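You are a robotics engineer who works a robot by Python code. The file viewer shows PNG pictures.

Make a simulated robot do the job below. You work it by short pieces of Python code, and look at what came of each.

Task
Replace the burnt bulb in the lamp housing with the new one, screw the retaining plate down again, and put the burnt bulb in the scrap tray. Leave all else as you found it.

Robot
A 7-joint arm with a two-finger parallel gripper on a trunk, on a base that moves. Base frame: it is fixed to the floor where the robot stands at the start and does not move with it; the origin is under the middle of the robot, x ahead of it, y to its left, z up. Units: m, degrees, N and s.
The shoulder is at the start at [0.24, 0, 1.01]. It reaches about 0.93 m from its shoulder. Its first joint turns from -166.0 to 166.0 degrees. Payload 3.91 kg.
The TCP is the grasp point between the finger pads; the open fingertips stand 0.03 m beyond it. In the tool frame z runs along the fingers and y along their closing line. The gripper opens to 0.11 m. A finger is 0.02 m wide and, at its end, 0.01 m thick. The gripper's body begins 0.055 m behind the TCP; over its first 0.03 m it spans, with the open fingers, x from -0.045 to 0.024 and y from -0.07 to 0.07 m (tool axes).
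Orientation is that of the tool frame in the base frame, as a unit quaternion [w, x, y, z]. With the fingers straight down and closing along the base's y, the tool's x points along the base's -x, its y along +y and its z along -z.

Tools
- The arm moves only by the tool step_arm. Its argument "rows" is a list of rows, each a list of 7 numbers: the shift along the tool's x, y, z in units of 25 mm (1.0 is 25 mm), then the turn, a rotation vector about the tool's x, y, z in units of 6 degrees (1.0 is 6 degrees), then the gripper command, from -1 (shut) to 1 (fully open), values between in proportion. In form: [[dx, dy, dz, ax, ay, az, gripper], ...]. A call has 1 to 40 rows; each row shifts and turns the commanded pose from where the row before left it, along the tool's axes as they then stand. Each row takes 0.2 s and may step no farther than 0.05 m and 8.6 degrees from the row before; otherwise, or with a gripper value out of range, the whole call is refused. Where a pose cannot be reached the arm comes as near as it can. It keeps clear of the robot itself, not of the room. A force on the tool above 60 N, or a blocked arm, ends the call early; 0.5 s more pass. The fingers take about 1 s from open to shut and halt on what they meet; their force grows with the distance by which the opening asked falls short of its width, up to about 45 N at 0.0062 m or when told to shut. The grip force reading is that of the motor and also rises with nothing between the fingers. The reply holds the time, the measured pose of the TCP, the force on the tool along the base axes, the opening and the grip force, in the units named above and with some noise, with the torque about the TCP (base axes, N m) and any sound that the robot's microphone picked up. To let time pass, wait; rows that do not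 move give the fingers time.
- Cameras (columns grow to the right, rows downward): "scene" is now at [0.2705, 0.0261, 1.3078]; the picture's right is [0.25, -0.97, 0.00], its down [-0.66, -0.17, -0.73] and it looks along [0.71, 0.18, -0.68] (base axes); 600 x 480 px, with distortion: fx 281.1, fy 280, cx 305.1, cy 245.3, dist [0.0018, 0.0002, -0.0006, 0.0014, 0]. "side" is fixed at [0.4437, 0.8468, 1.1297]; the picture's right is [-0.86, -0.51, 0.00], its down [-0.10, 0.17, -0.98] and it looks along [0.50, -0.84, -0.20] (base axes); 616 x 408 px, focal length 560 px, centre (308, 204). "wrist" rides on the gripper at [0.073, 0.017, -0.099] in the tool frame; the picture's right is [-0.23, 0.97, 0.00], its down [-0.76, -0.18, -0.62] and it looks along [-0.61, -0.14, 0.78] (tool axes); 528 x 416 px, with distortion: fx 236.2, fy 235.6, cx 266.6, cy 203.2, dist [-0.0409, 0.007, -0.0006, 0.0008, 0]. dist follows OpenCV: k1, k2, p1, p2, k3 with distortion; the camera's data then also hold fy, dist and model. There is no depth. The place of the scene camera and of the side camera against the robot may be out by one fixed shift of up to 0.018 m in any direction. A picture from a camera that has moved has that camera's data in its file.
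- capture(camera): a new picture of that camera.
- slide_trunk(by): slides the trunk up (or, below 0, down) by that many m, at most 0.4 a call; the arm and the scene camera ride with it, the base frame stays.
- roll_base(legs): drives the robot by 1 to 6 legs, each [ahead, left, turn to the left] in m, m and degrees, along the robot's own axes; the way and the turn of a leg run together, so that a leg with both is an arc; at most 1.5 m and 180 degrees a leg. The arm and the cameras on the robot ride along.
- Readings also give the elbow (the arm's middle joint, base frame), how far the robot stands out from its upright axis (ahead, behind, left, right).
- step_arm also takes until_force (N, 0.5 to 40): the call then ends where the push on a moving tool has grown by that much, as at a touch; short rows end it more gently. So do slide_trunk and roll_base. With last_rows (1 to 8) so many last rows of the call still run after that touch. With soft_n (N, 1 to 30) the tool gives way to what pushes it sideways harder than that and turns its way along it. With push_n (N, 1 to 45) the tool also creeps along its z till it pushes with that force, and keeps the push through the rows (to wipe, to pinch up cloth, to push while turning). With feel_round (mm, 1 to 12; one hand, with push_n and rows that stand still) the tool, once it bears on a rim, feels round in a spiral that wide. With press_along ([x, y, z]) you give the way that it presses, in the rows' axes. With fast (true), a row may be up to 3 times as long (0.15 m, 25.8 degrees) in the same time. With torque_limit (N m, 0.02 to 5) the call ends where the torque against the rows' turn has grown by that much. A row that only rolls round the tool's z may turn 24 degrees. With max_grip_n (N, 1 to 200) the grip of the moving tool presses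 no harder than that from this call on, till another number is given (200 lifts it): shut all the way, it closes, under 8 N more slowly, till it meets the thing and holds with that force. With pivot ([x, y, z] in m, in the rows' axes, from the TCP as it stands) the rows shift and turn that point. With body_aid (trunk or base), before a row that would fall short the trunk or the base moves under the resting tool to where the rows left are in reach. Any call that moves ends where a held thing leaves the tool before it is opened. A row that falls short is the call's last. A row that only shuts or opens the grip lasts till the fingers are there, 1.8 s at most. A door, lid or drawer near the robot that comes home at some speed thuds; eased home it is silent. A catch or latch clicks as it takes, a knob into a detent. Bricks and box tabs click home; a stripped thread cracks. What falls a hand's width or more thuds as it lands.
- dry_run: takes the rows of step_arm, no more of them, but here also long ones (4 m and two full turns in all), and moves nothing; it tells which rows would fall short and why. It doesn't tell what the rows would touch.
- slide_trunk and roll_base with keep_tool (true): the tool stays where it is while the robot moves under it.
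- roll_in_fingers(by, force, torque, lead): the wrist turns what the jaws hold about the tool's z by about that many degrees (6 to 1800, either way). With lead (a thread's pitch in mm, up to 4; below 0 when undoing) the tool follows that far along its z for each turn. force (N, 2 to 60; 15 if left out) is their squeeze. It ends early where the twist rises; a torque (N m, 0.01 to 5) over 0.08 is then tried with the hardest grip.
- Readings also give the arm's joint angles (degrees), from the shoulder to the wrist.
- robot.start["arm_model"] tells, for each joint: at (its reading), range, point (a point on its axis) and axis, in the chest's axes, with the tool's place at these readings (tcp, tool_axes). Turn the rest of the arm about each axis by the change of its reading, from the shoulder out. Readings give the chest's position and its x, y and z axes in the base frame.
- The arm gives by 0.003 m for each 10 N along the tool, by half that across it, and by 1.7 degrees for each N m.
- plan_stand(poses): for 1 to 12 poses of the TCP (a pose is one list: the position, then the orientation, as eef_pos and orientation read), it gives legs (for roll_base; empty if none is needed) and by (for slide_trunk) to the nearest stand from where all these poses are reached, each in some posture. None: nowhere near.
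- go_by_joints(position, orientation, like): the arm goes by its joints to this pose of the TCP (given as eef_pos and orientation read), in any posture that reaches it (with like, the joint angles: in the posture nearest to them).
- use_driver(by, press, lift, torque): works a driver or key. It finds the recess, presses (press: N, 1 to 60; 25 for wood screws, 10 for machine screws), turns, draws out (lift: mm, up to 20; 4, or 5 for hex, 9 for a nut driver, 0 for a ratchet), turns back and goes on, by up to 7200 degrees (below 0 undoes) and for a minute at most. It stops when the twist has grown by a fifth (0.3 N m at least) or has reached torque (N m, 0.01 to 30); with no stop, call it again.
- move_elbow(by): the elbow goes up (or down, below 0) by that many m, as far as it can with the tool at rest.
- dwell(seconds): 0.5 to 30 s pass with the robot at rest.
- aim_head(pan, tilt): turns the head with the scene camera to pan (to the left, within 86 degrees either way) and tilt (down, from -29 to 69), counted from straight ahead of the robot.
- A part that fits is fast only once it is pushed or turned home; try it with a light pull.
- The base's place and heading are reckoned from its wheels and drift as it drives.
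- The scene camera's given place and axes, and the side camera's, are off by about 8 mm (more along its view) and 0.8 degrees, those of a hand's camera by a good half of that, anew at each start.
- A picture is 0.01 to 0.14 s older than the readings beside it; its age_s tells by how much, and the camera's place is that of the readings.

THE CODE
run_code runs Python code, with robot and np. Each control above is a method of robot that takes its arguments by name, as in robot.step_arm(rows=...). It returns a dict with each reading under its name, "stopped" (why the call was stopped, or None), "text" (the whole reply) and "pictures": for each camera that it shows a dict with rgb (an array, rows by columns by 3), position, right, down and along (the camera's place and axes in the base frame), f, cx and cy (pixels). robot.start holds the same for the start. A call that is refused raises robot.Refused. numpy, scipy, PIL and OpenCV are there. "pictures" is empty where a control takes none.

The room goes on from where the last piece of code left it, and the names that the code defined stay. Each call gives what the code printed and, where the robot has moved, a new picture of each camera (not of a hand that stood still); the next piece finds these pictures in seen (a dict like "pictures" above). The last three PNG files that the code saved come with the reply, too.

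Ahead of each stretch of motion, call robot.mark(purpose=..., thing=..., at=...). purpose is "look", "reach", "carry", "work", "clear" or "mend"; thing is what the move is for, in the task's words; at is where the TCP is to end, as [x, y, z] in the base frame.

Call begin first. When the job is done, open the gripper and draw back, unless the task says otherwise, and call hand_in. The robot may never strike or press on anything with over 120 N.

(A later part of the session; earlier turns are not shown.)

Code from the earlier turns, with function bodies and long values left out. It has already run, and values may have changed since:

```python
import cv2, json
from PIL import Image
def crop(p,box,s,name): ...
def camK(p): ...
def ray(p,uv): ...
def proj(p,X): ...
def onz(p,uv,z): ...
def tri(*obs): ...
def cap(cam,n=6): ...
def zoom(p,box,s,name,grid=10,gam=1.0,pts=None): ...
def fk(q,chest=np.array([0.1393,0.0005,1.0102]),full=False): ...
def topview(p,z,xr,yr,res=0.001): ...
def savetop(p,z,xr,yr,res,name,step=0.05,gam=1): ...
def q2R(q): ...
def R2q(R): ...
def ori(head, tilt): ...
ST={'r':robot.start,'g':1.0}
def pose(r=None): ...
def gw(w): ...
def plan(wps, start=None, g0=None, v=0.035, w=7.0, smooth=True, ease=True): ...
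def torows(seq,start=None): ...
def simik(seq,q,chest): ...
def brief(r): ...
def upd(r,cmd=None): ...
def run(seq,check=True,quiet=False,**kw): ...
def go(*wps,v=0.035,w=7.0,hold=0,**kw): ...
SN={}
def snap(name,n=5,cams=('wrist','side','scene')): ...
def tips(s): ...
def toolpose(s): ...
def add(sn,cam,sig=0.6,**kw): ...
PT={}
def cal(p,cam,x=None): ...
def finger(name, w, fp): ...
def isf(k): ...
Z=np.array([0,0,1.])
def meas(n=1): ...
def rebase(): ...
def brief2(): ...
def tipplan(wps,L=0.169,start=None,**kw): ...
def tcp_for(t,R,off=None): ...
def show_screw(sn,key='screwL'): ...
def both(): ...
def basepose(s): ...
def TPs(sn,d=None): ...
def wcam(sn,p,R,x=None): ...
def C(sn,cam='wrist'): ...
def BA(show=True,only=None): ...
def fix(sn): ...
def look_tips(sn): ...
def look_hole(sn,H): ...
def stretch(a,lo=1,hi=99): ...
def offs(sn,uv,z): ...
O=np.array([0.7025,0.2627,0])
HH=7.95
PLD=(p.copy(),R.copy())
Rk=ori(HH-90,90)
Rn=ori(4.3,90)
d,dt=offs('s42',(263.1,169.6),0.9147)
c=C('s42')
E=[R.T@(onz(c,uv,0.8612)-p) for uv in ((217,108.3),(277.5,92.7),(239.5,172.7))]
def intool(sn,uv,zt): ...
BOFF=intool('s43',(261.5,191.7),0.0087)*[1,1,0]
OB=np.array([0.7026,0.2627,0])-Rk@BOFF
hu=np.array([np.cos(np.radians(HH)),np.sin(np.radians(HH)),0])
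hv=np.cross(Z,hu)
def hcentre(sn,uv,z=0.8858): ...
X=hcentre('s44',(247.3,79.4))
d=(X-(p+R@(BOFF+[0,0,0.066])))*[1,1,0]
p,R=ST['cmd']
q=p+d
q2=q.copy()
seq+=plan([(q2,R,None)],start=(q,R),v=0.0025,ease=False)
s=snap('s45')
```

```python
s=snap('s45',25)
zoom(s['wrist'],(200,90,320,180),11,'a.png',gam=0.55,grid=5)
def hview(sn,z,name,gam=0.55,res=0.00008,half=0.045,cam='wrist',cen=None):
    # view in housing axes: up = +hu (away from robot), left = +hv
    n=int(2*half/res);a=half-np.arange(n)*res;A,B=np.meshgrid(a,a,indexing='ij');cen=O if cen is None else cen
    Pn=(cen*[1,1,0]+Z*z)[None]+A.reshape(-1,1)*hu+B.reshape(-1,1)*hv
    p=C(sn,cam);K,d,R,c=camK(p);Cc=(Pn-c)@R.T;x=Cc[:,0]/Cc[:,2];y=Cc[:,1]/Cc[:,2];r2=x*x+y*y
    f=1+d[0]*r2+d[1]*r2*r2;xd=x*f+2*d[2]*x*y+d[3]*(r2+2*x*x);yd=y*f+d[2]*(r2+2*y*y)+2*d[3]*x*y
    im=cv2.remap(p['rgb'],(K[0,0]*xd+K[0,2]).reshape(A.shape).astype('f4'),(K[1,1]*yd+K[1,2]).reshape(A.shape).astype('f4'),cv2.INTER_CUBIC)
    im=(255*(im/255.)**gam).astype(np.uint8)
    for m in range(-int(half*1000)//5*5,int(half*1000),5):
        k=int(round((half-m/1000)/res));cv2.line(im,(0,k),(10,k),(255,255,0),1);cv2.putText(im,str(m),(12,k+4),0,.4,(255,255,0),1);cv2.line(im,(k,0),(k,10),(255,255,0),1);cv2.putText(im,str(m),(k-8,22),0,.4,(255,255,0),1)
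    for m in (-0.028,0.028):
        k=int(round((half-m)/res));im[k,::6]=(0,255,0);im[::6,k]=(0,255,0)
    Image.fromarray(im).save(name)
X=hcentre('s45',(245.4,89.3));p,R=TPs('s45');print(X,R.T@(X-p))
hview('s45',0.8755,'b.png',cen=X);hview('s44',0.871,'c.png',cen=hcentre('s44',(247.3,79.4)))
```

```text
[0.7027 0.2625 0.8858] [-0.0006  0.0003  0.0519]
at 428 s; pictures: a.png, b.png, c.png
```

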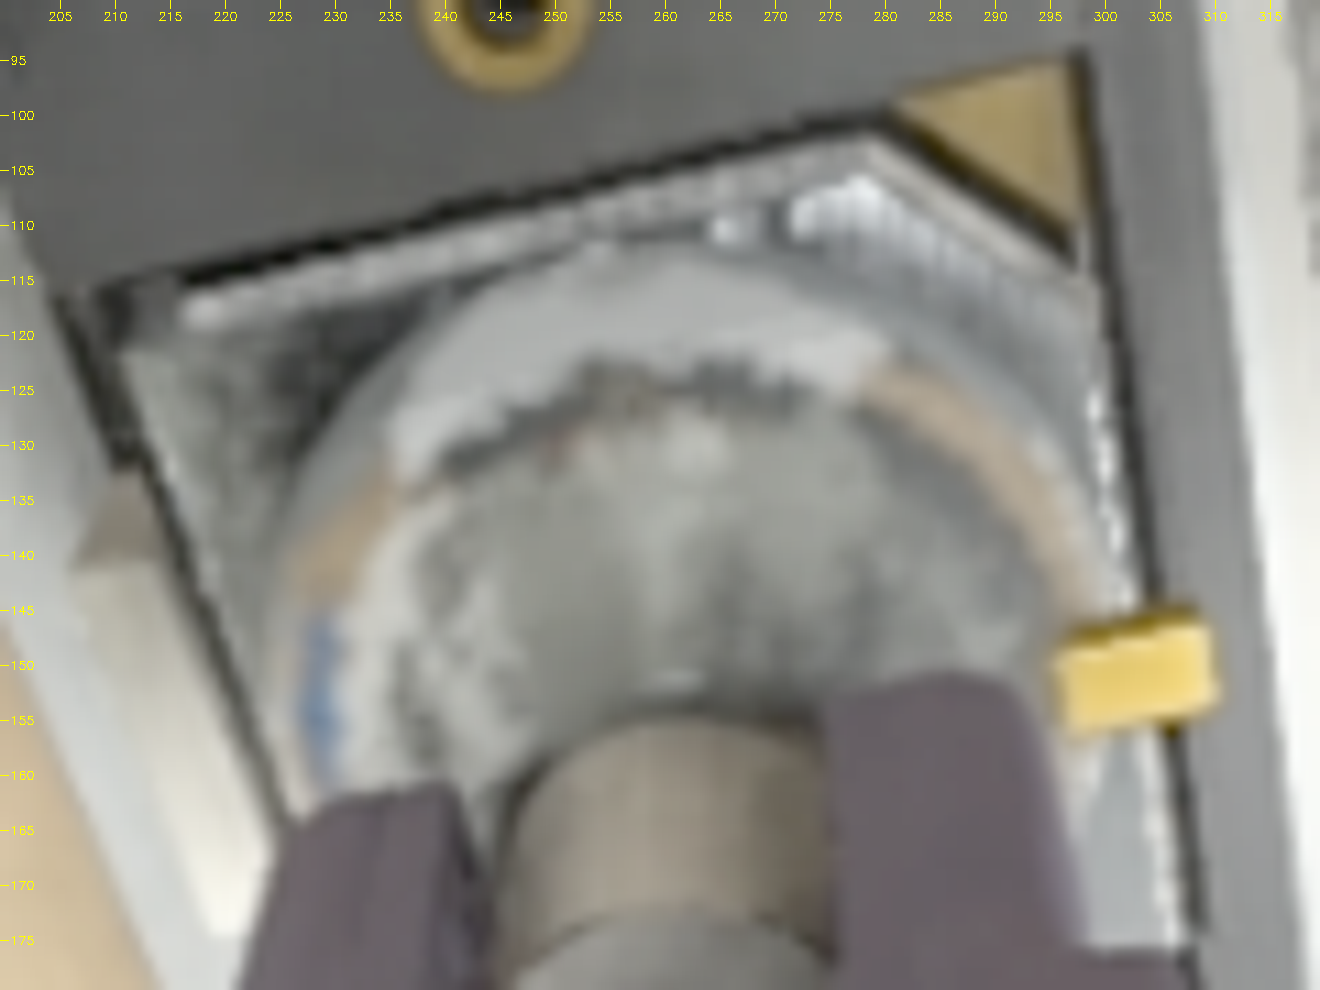

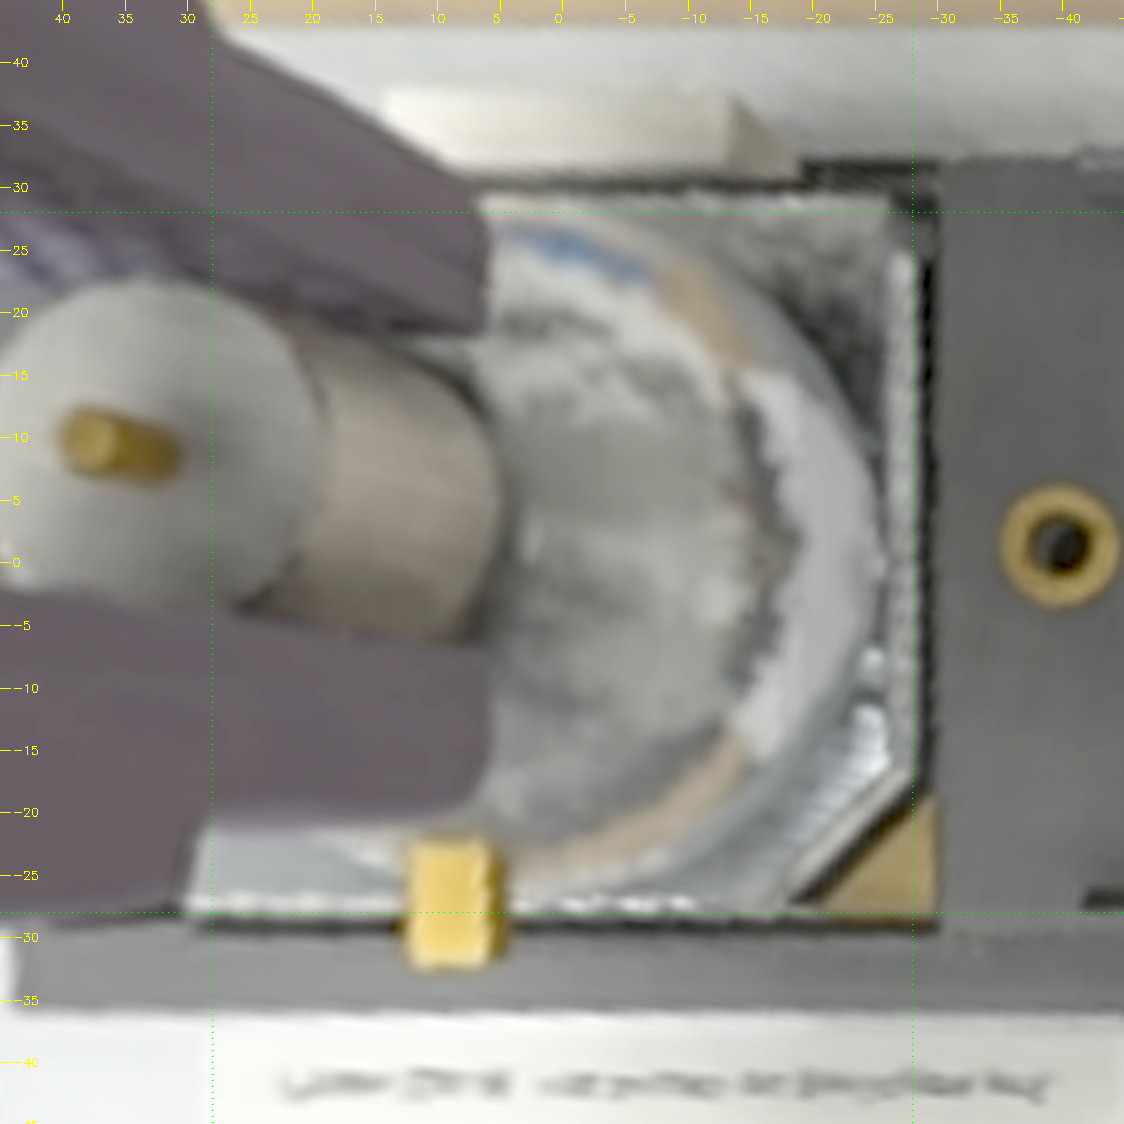

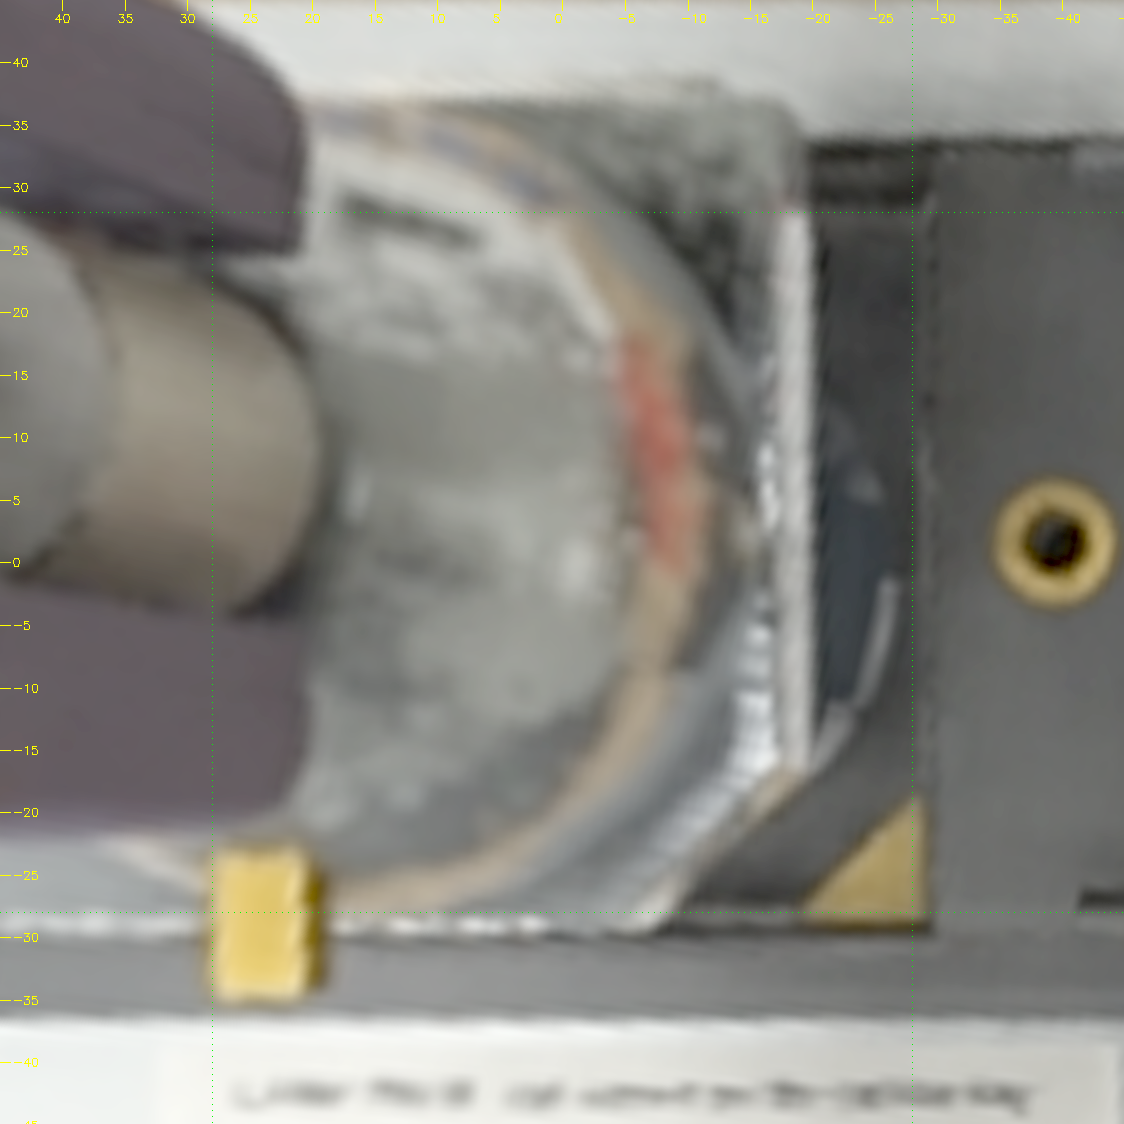

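```python
p,R=basepose(SN['s45']);ST['cmd']=(p,R)
q=p-hu*0.0008-hv*0.0005
seq=[[q+Z*0.0003,R,-1]];q2=q.copy();q2[2]=0.9215
seq+=plan([(q2,R,None)],start=(q,R),v=0.002,ease=False)
r=run(seq,until_force=3);brief2();s=snap('s46',10)
zoom(np.hstack([SN[k]['wrist']['rgb'][70:220,190:330] for k in ('s39','s46')]),(0,0,280,150),5,'a.png',gam=0.6)
zoom(np.hstack([SN[k]['side']['rgb'][255:335,320:400] for k in ('s39','s46')]),(0,0,160,80),8,'b.png',gam=0.6)
```

```text
t 429.5 stop: stopped in row 4: the force on the tool changed by as much as was asked; the commanded pose now lies on the row's line, as far along as the tool got | p [0.7034 0.2627 0.9342] z [ 0.0028  0.0002 -1.    ] x [ 0.1396 -0.9902  0.0002] | F [0.0, -1.2, -1.1] T [-0.08, 0.01, -0.01] | w 0.0184 gf 17.2 | q [18.3, 80.7, -83.1, 96.6, 81.3, -97.9, -20.8] elbow [0.5903, -0.0777, 1.0957] trunk [-0.664, 0.019]
   >> joints allow a turn about the tool's z of: [190.0, -150.0]
   >> stopped in row 4: the force on the tool changed by as much as was asked; the commanded pose now lies on the row's line, as far along as the tool got
   err [ 1.1785  1.3655 12.7   ] [-0.0276 -0.0148 -0.0302]
   true p [0.7025 0.2608 0.9335] z [-0.0001  0.0007 -1.    ] x [ 0.1405 -0.9901 -0.0007]
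at 429 s; pictures: scene, wrist, side, a.png, b.png
```

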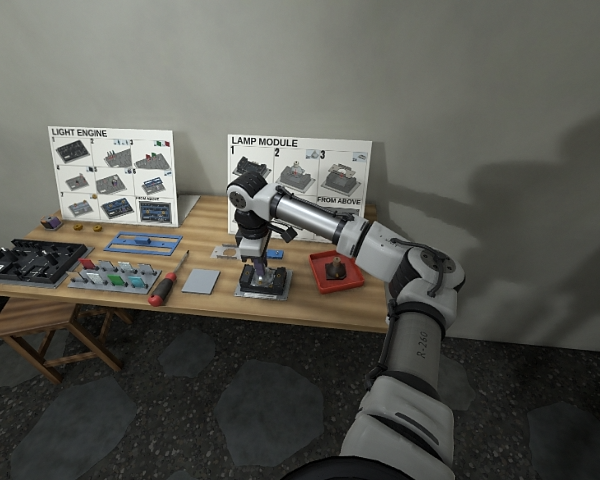

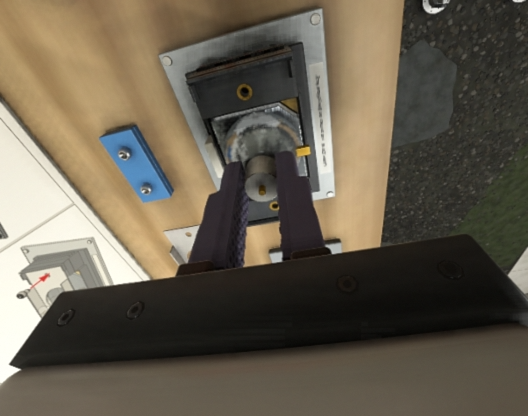

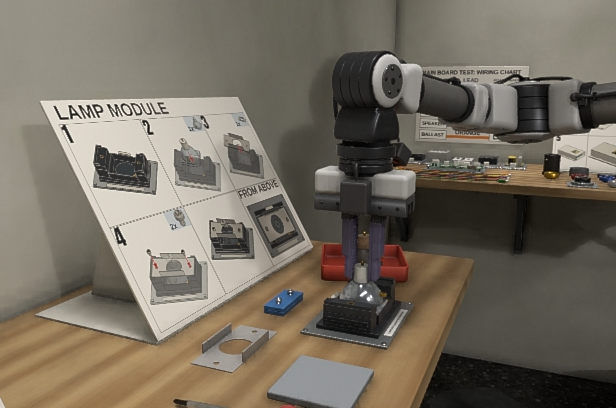

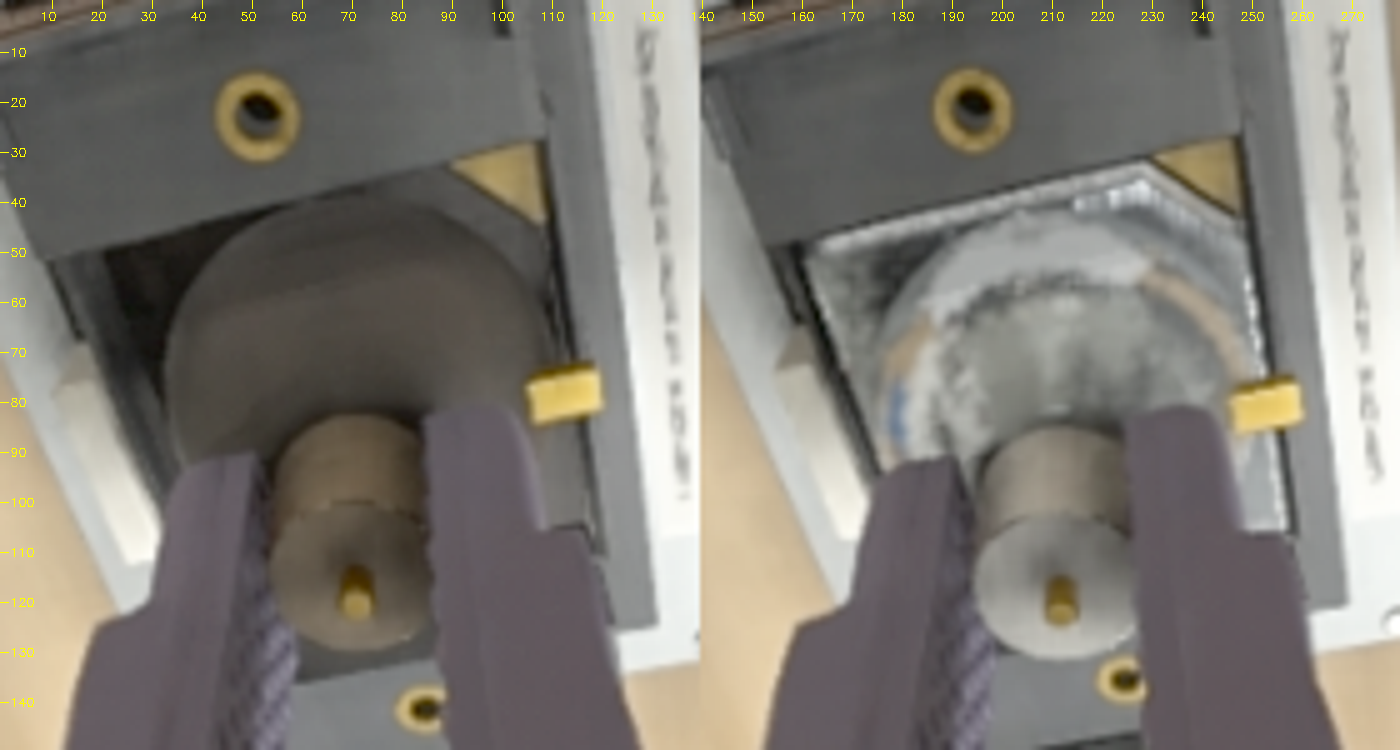

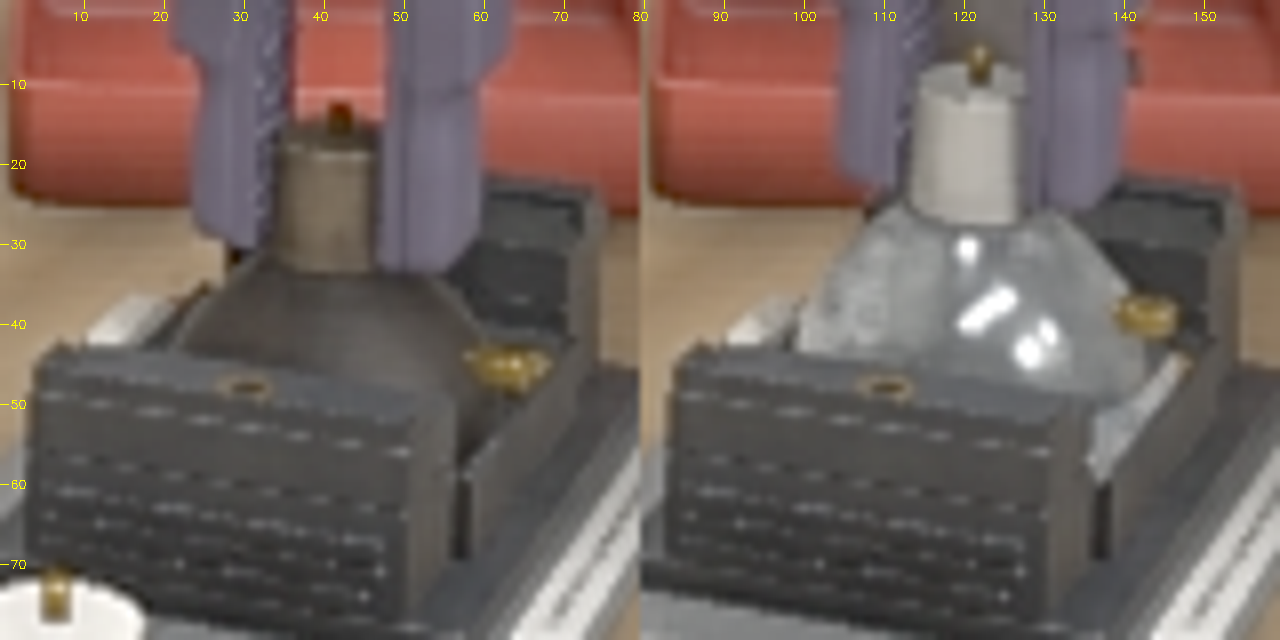

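```python
p,R=basepose(SN['s46']);ST['cmd']=(p,R)
q=p-hv*0.0007
seq=[[q,R,-1]];q2=q.copy();q2[2]=0.9215
seq+=plan([(q2,R,None)],start=(q,R),v=0.002,ease=False)
r=run(seq,until_force=4);brief2();s=snap('s47',10)
zoom(np.hstack([SN[k]['wrist']['rgb'][70:220,190:330] for k in ('s39','s47')]),(0,0,280,150),5,'a.png',gam=0.6)
zoom(np.hstack([SN[k]['side']['rgb'][255:335,320:400] for k in ('s39','s47')]),(0,0,160,80),8,'b.png',gam=0.6)
```

```text
t 431.7 stop: stopped in row 8: the force on the tool changed by as much as was asked; the commanded pose now lies on the row's line, as far along as the tool got | p [0.703  0.2618 0.9258] z [ 0.0028  0.0002 -1.    ] x [ 0.1396 -0.9902  0.0002] | F [0.1, -0.1, 0.2] T [-0.01, 0.02, -0.04] | w 0.0184 gf 17.4 | q [18.5, 79.9, -83.5, 96.6, 80.5, -97.4, -21.0] elbow [0.5885, -0.0801, 1.0893] trunk [-0.664, 0.018]
   >> joints allow a turn about the tool's z of: [200.0, -150.0]
   >> stopped in row 8: the force on the tool changed by as much as was asked; the commanded pose now lies on the row's line, as far along as the tool got
   err [-0.0306  0.7244  4.3   ] [-0.0155 -0.0831 -0.0246]
   true p [0.7017 0.2612 0.9274] z [ 0.001   0.0021 -1.    ] x [ 0.1418 -0.9899 -0.0019]
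at 432 s; pictures: scene, wrist, side, a.png, b.png
```

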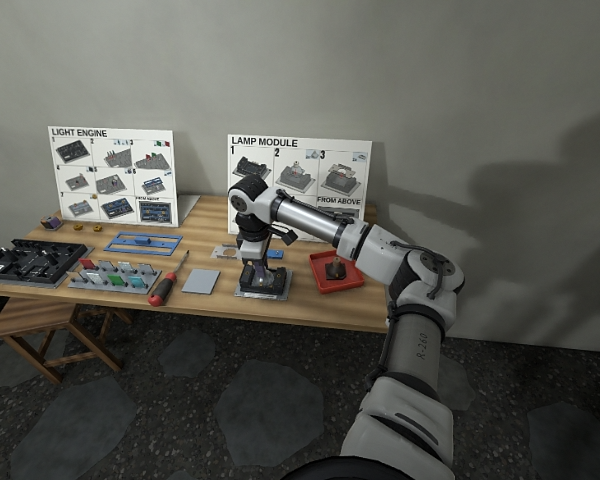

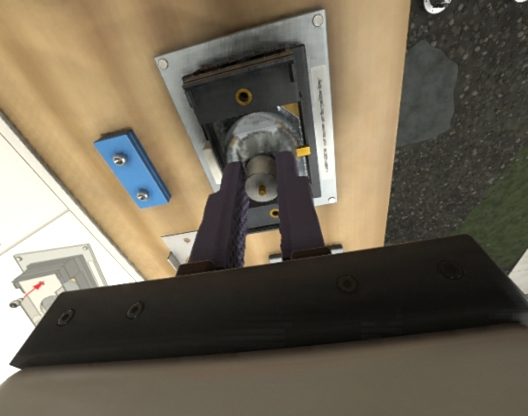

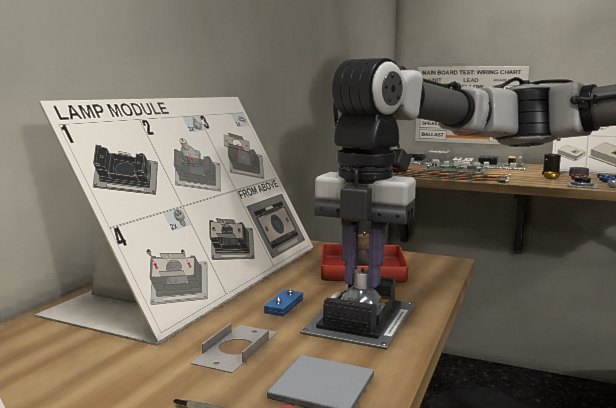

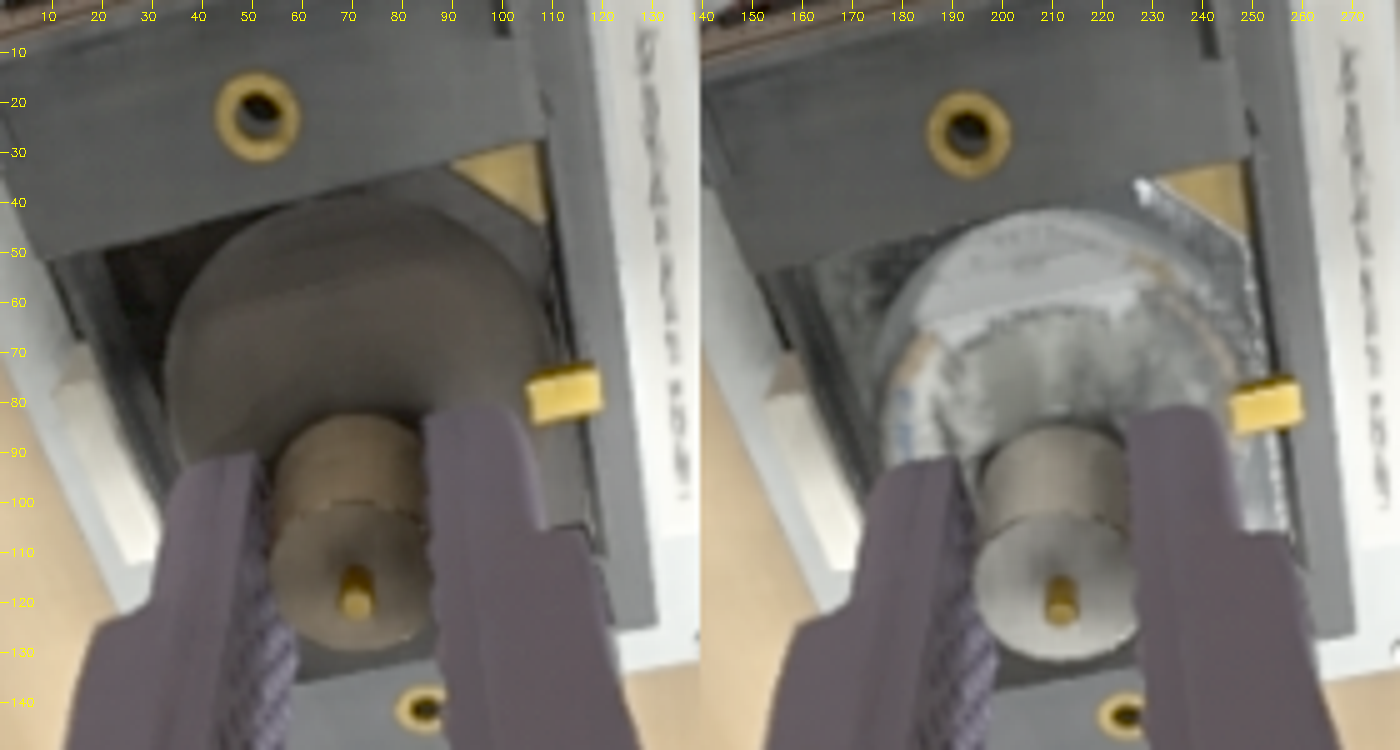

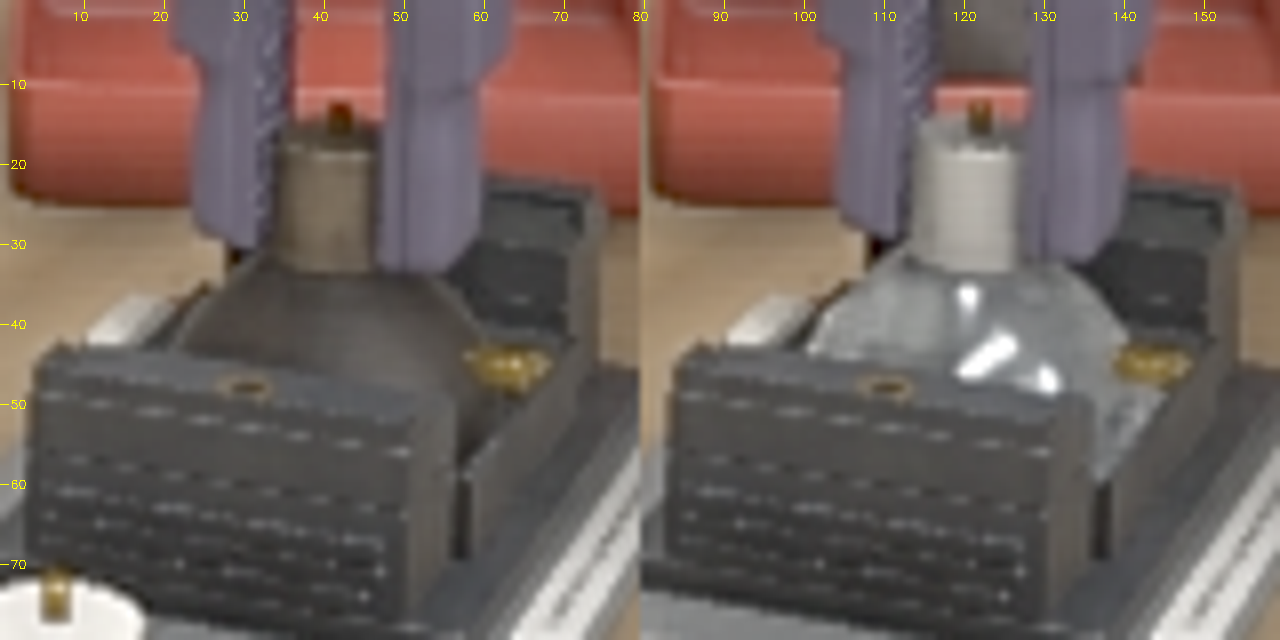

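```python
p,R=basepose(SN['s47']);ST['cmd']=(p,R)
robot.mark(purpose='clear',thing='new bulb',at=list(p+Z*0.04))
run([[p,R,gw(0.034)]]*3,quiet=True);snap('s48')
pd,Rd=PLD
robot.mark(purpose='reach',thing='retaining plate',at=[pd[0],pd[1],0.8835])
go((p+Z*0.038,None,gw(0.04)),([0.765,0.37,0.96],Rk,gw(0.062)),([pd[0],pd[1],0.93],Rk,None),([pd[0],pd[1],0.902],Rk,None),v=0.025,hold=1);brief2();s=snap('s49')
zoom(s['wrist'],(170,40,350,240),6,'a.png',gam=0.8)
zoom(np.hstack([SN[k]['side']['rgb'][255:335,320:400] for k in ('s37','s49')]),(0,0,160,80),8,'b.png',gam=0.6)
```

```text
t 435.5 stop: None | p [0.7866 0.4059 0.9001] z [ 0.0043 -0.0011 -1.    ] x [ 0.1396 -0.9902  0.0017] | F [0.0, -0.5, -0.1] T [-0.02, -0.01, -0.04] | w 0.0622 gf 0.1 | q [-11.7, 81.7, -81.0, 50.3, 77.7, -91.5, -36.8] elbow [0.5826, 0.1065, 1.1041] trunk [-0.664, 0.018]
   >> joints allow a turn about the tool's z of: [210.0, -130.0]
   err [ 1.175   0.4993 -1.9   ] [-0.064  -0.2481  0.0769]
   true p [0.7865 0.4044 0.9001] z [-0.0002 -0.0004 -1.    ] x [ 0.1411 -0.99    0.0003] ('err', array([ 1.1, -1. , -1.9]), array([-0.02,  0.01,  0.16]))
at 436 s; pictures: scene, wrist, side, a.png, b.png
```

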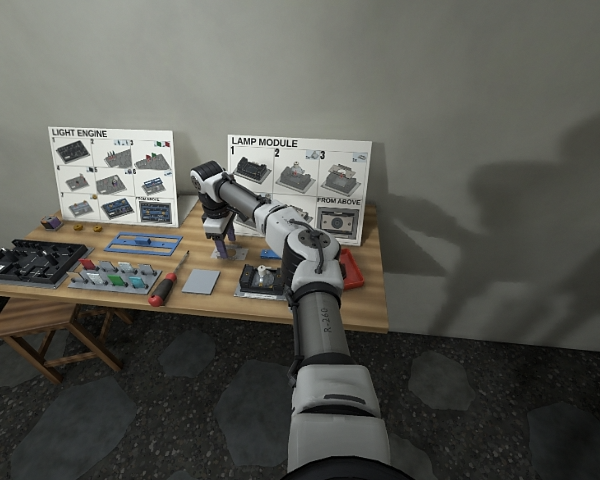

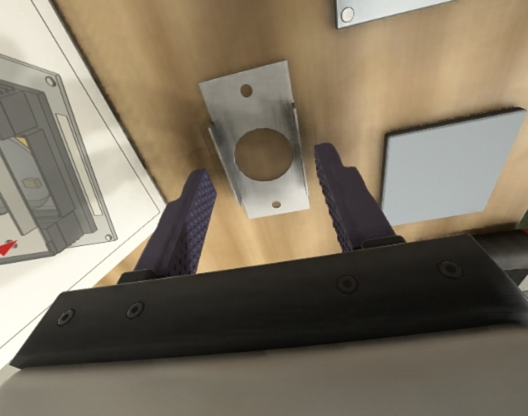

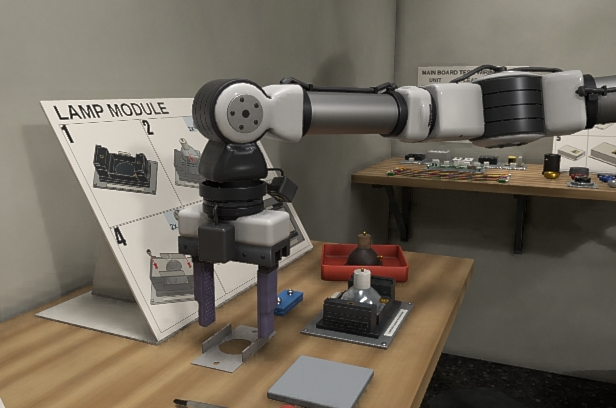

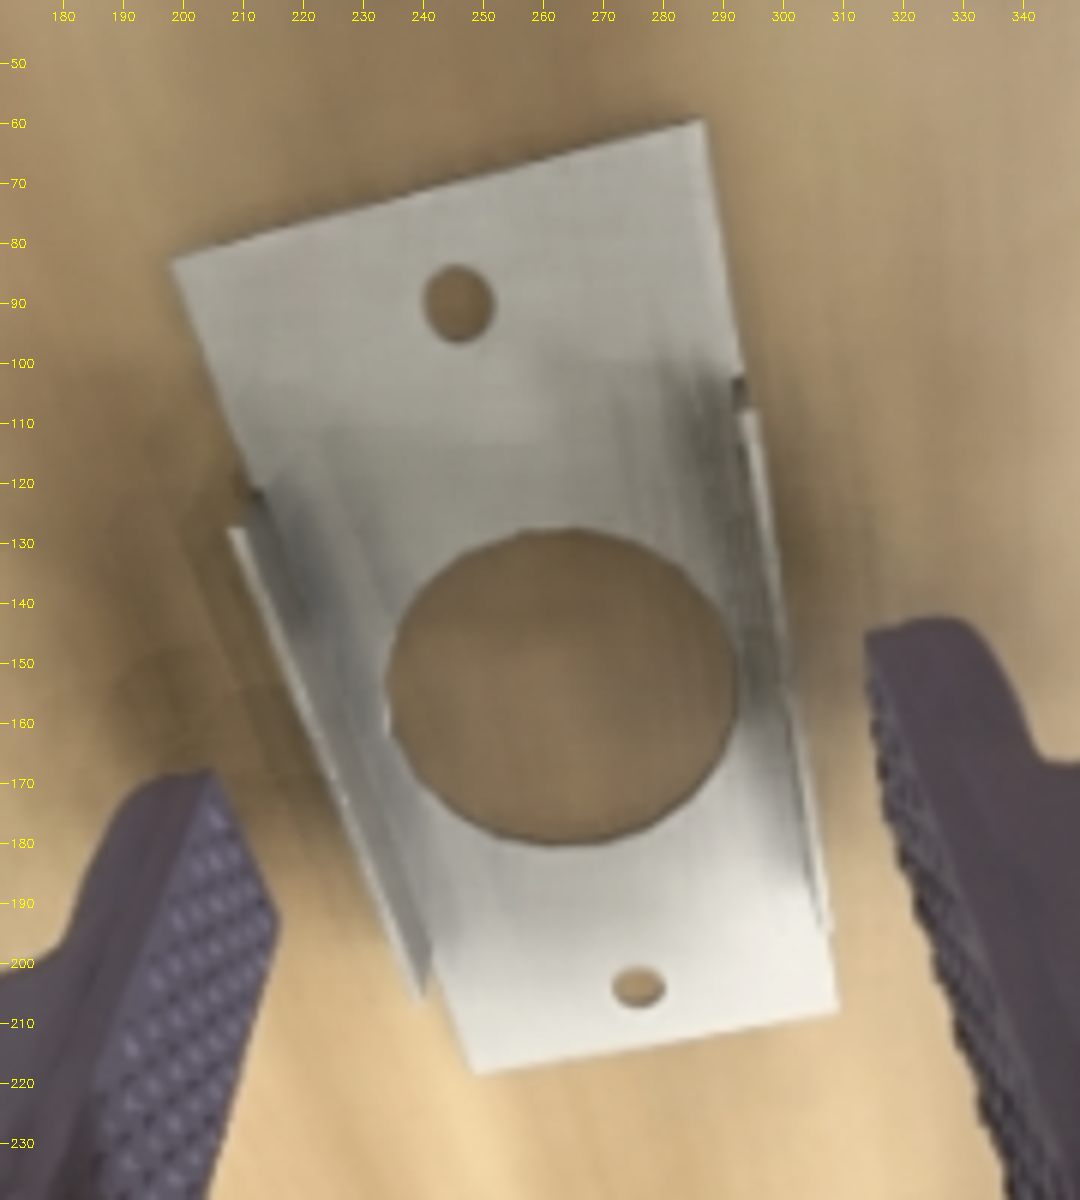

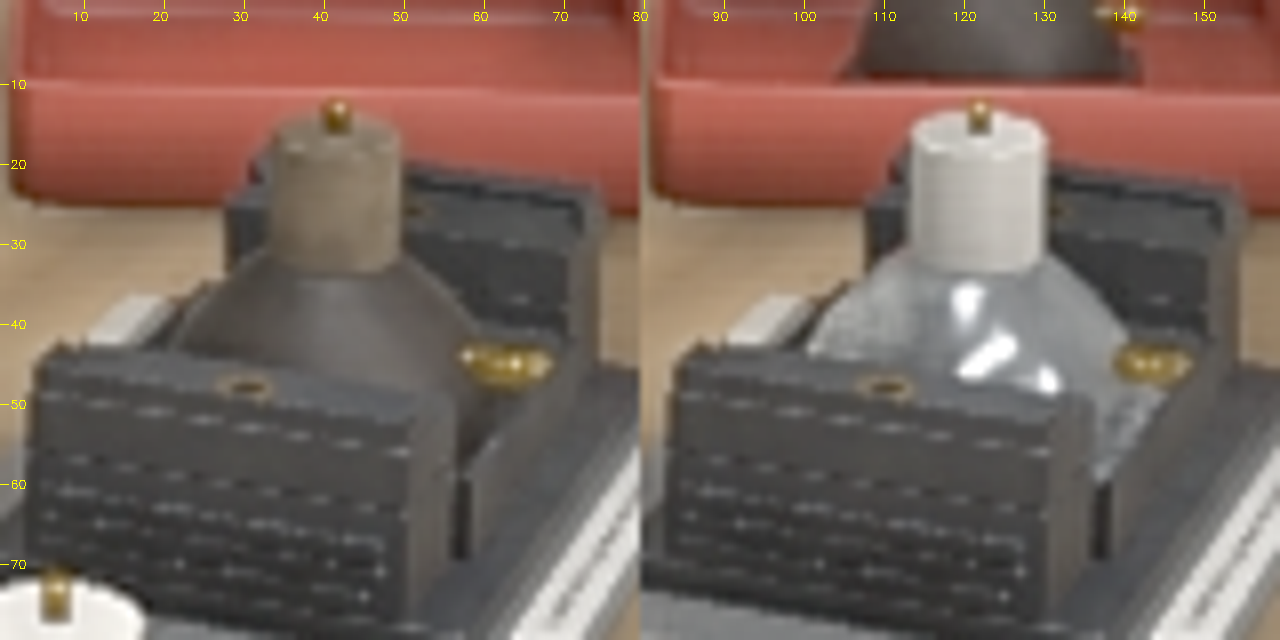

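```python
c=C('s49');p,R=TPs('s49');a,b=[onz(c,uv,0.8512) for uv in ((245.9,90.1),(276,204))];m=(a+b)/2
print(m,np.linalg.norm(a-b),np.degrees(np.arctan2((a-b)[0],-(a-b)[1])),R.T@(m-p))
d=(m-(p+R[:,2]*0.049))*[1,1,0];pc,Rc=ST['cmd'];q=pc+d;q[2]=pc[2]+(0.8838-p[2])
go((q,Rk,gw(0.058)),v=0.01,quiet=True)
go((None,None,-1),hold=2,max_grip_n=22);brief2();snap('s50')
robot.mark(purpose='carry',thing='retaining plate',at=[O[0],O[1],0.919])
go((q+Z*0.05,None,None),([0.755,0.355,0.968],None,None),(O+Z*0.97,Rk,None),(O+Z*0.932,Rk,None),v=0.022,hold=1);brief2();s=snap('s51',10)
zoom(np.hstack([SN[k]['wrist']['rgb'][40:250,180:330] for k in ('s35','s51')]),(0,0,300,210),4,'a.png',gam=0.7)
zoom(s['side'],(310,250,420,330),11,'b.png',gam=0.6)
```

```text
[0.7857 0.4054 0.8512] 0.08383828997993988 8.064934409104854 [-0.0004  0.0009  0.0489]
t 438.1 stop: None | p [0.7855 0.4049 0.8844] z [ 0.003  -0.0026 -1.    ] x [ 0.1383 -0.9904  0.003 ] | F [0.7, -1.0, -0.4] T [0.02, -0.01, 0.03] | w 0.0491 gf 19.5 | q [-11.4, 80.5, -82.5, 50.8, 77.7, -89.7, -36.4] elbow [0.5798, 0.104, 1.0962] trunk [-0.664, 0.018]
   >> mean force: [0.39, 0.04, -0.23]
   >> joints allow a turn about the tool's z of: [210.0, -130.0]
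   err [ 1.021  -0.7635 -1.3141] [-0.1505 -0.173   0.0017]
   true p [0.7852 0.4037 0.8856] z [ 0.0032  0.0011 -1.    ] x [ 0.1394 -0.9902 -0.0006] ('err', array([ 0.7, -2. , -0.1]), array([ 0.06, -0.18,  0.06]))
t 441.2 stop: None | p [0.7026 0.2625 0.9324] z [ 0.0015 -0.0013 -1.    ] x [ 0.1383 -0.9904  0.0015] | F [0.9, 0.5, -1.1] T [0.01, 0.01, 0.01] | w 0.0491 gf 20.1 | q [18.2, 79.8, -82.7, 96.7, 80.4, -98.2, -20.9] elbow [0.5898, -0.0785, 1.0901] trunk [-0.664, 0.018]
   >> joints allow a turn about the tool's z of: [190.0, -150.0]
   err [ 0.1 -0.2  0.4] [-0.0753 -0.0865  0.0017]
   true p [0.704  0.2631 0.9314] z [ 0.0033  0.0008 -1.    ] x [ 0.1395 -0.9902 -0.0003] ('err', array([ 1.5,  0.4, -0.6]), array([ 0.04, -0.19,  0.07]))
at 441 s; pictures: scene, wrist, side, a.png, b.png
```

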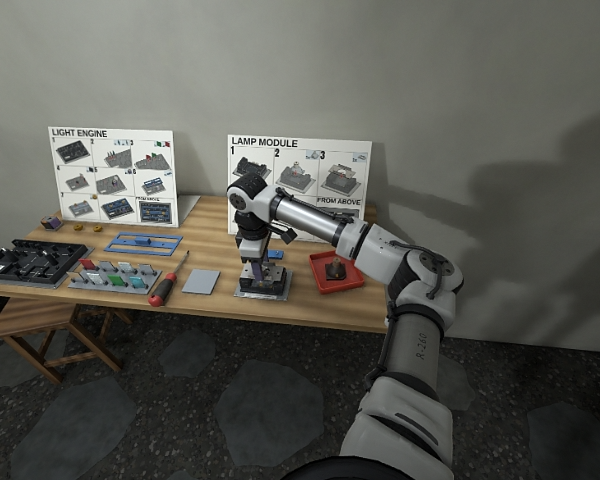

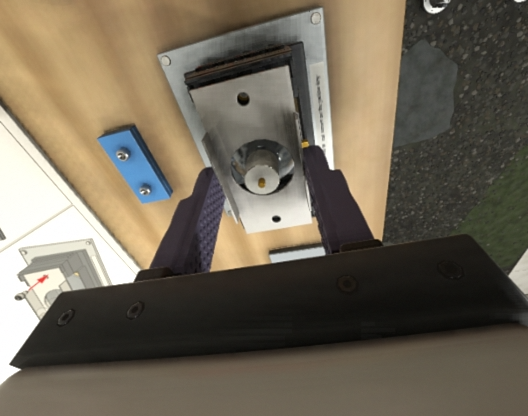

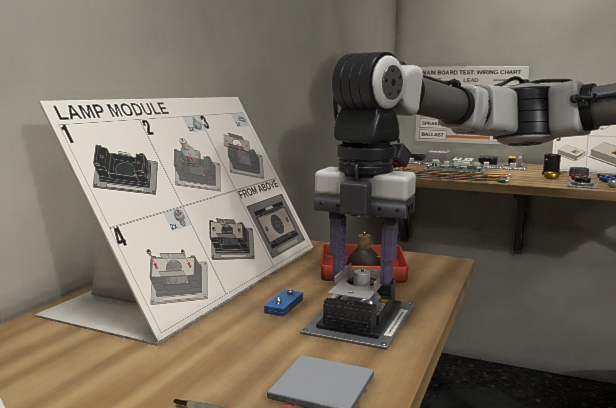

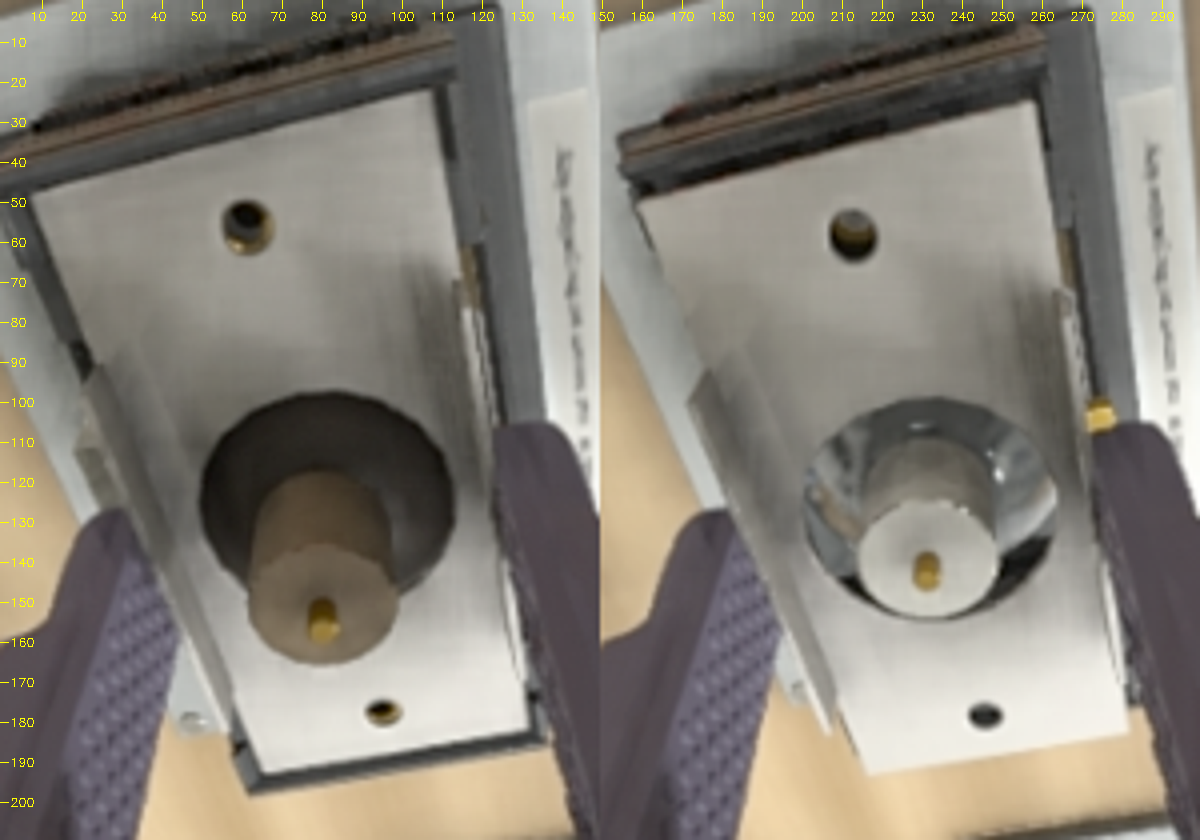

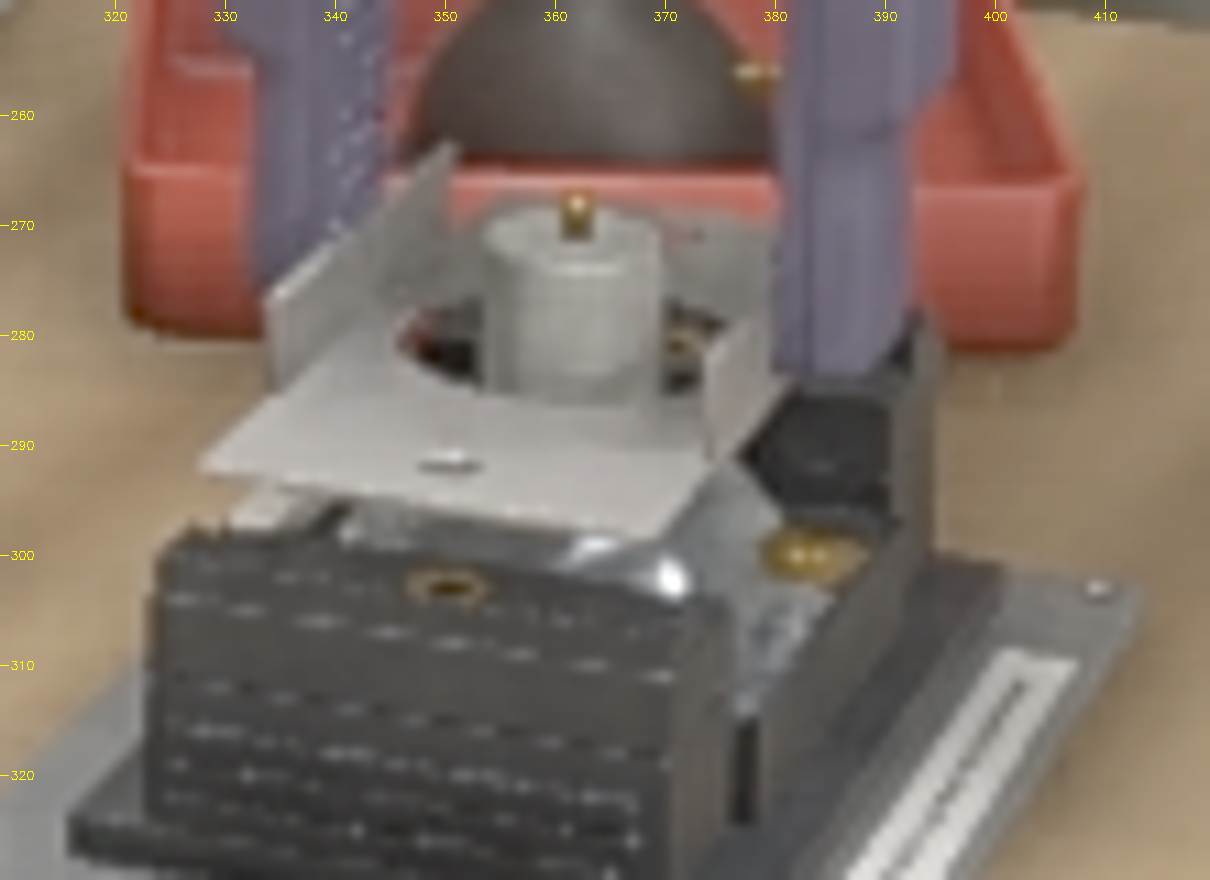

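```python
def corners(sn,keys,name,r=12,s=12,gam=0.8):
    c=C(sn);ims=[]
    for k in keys:
        X=PT[k] if isinstance(k,str) else k;uv=proj(c,X)[0];u,v=uv.round().astype(int)
        zoom(SN[sn]['wrist'],(u-r,v-r,u+r,v+r),s,'t.png',grid=5,gam=gam,pts=[uv]);ims.append(np.array(Image.open('t.png')));print(k if isinstance(k,str) else '',uv)
    Image.fromarray(np.hstack(ims)).save(name)
if 'baseBR' not in PT: PT['baseBR']=PT['baseFR']+PT['baseBL']-PT['baseFL']
corners('s51',['baseBR','baseFR','baseBL','oldpin'],'a.png')
p,R=TPs('s51');corners('s51',[p+R@np.array([x,0,0.033]) for x in (0.042,-0.042)],'b.png',r=14,s=18)
corners('s35',['baseBR','baseFR','baseBL','hR'],'c.png')
```

```text
baseBR [157.7468  53.2068]
baseFR [323.9777   5.6938]
baseBL [228.1359 214.8263]
oldpin [262.506  183.3568]
 [241.9051  97.2804]
 [275.5215 217.7624]
baseBR [146.7896  54.353 ]
baseFR [326.3794   2.7362]
baseBL [224.9066 222.778 ]
hR [241.4243  96.0657]
at 441 s; pictures: b.png, t.png, c.png
```

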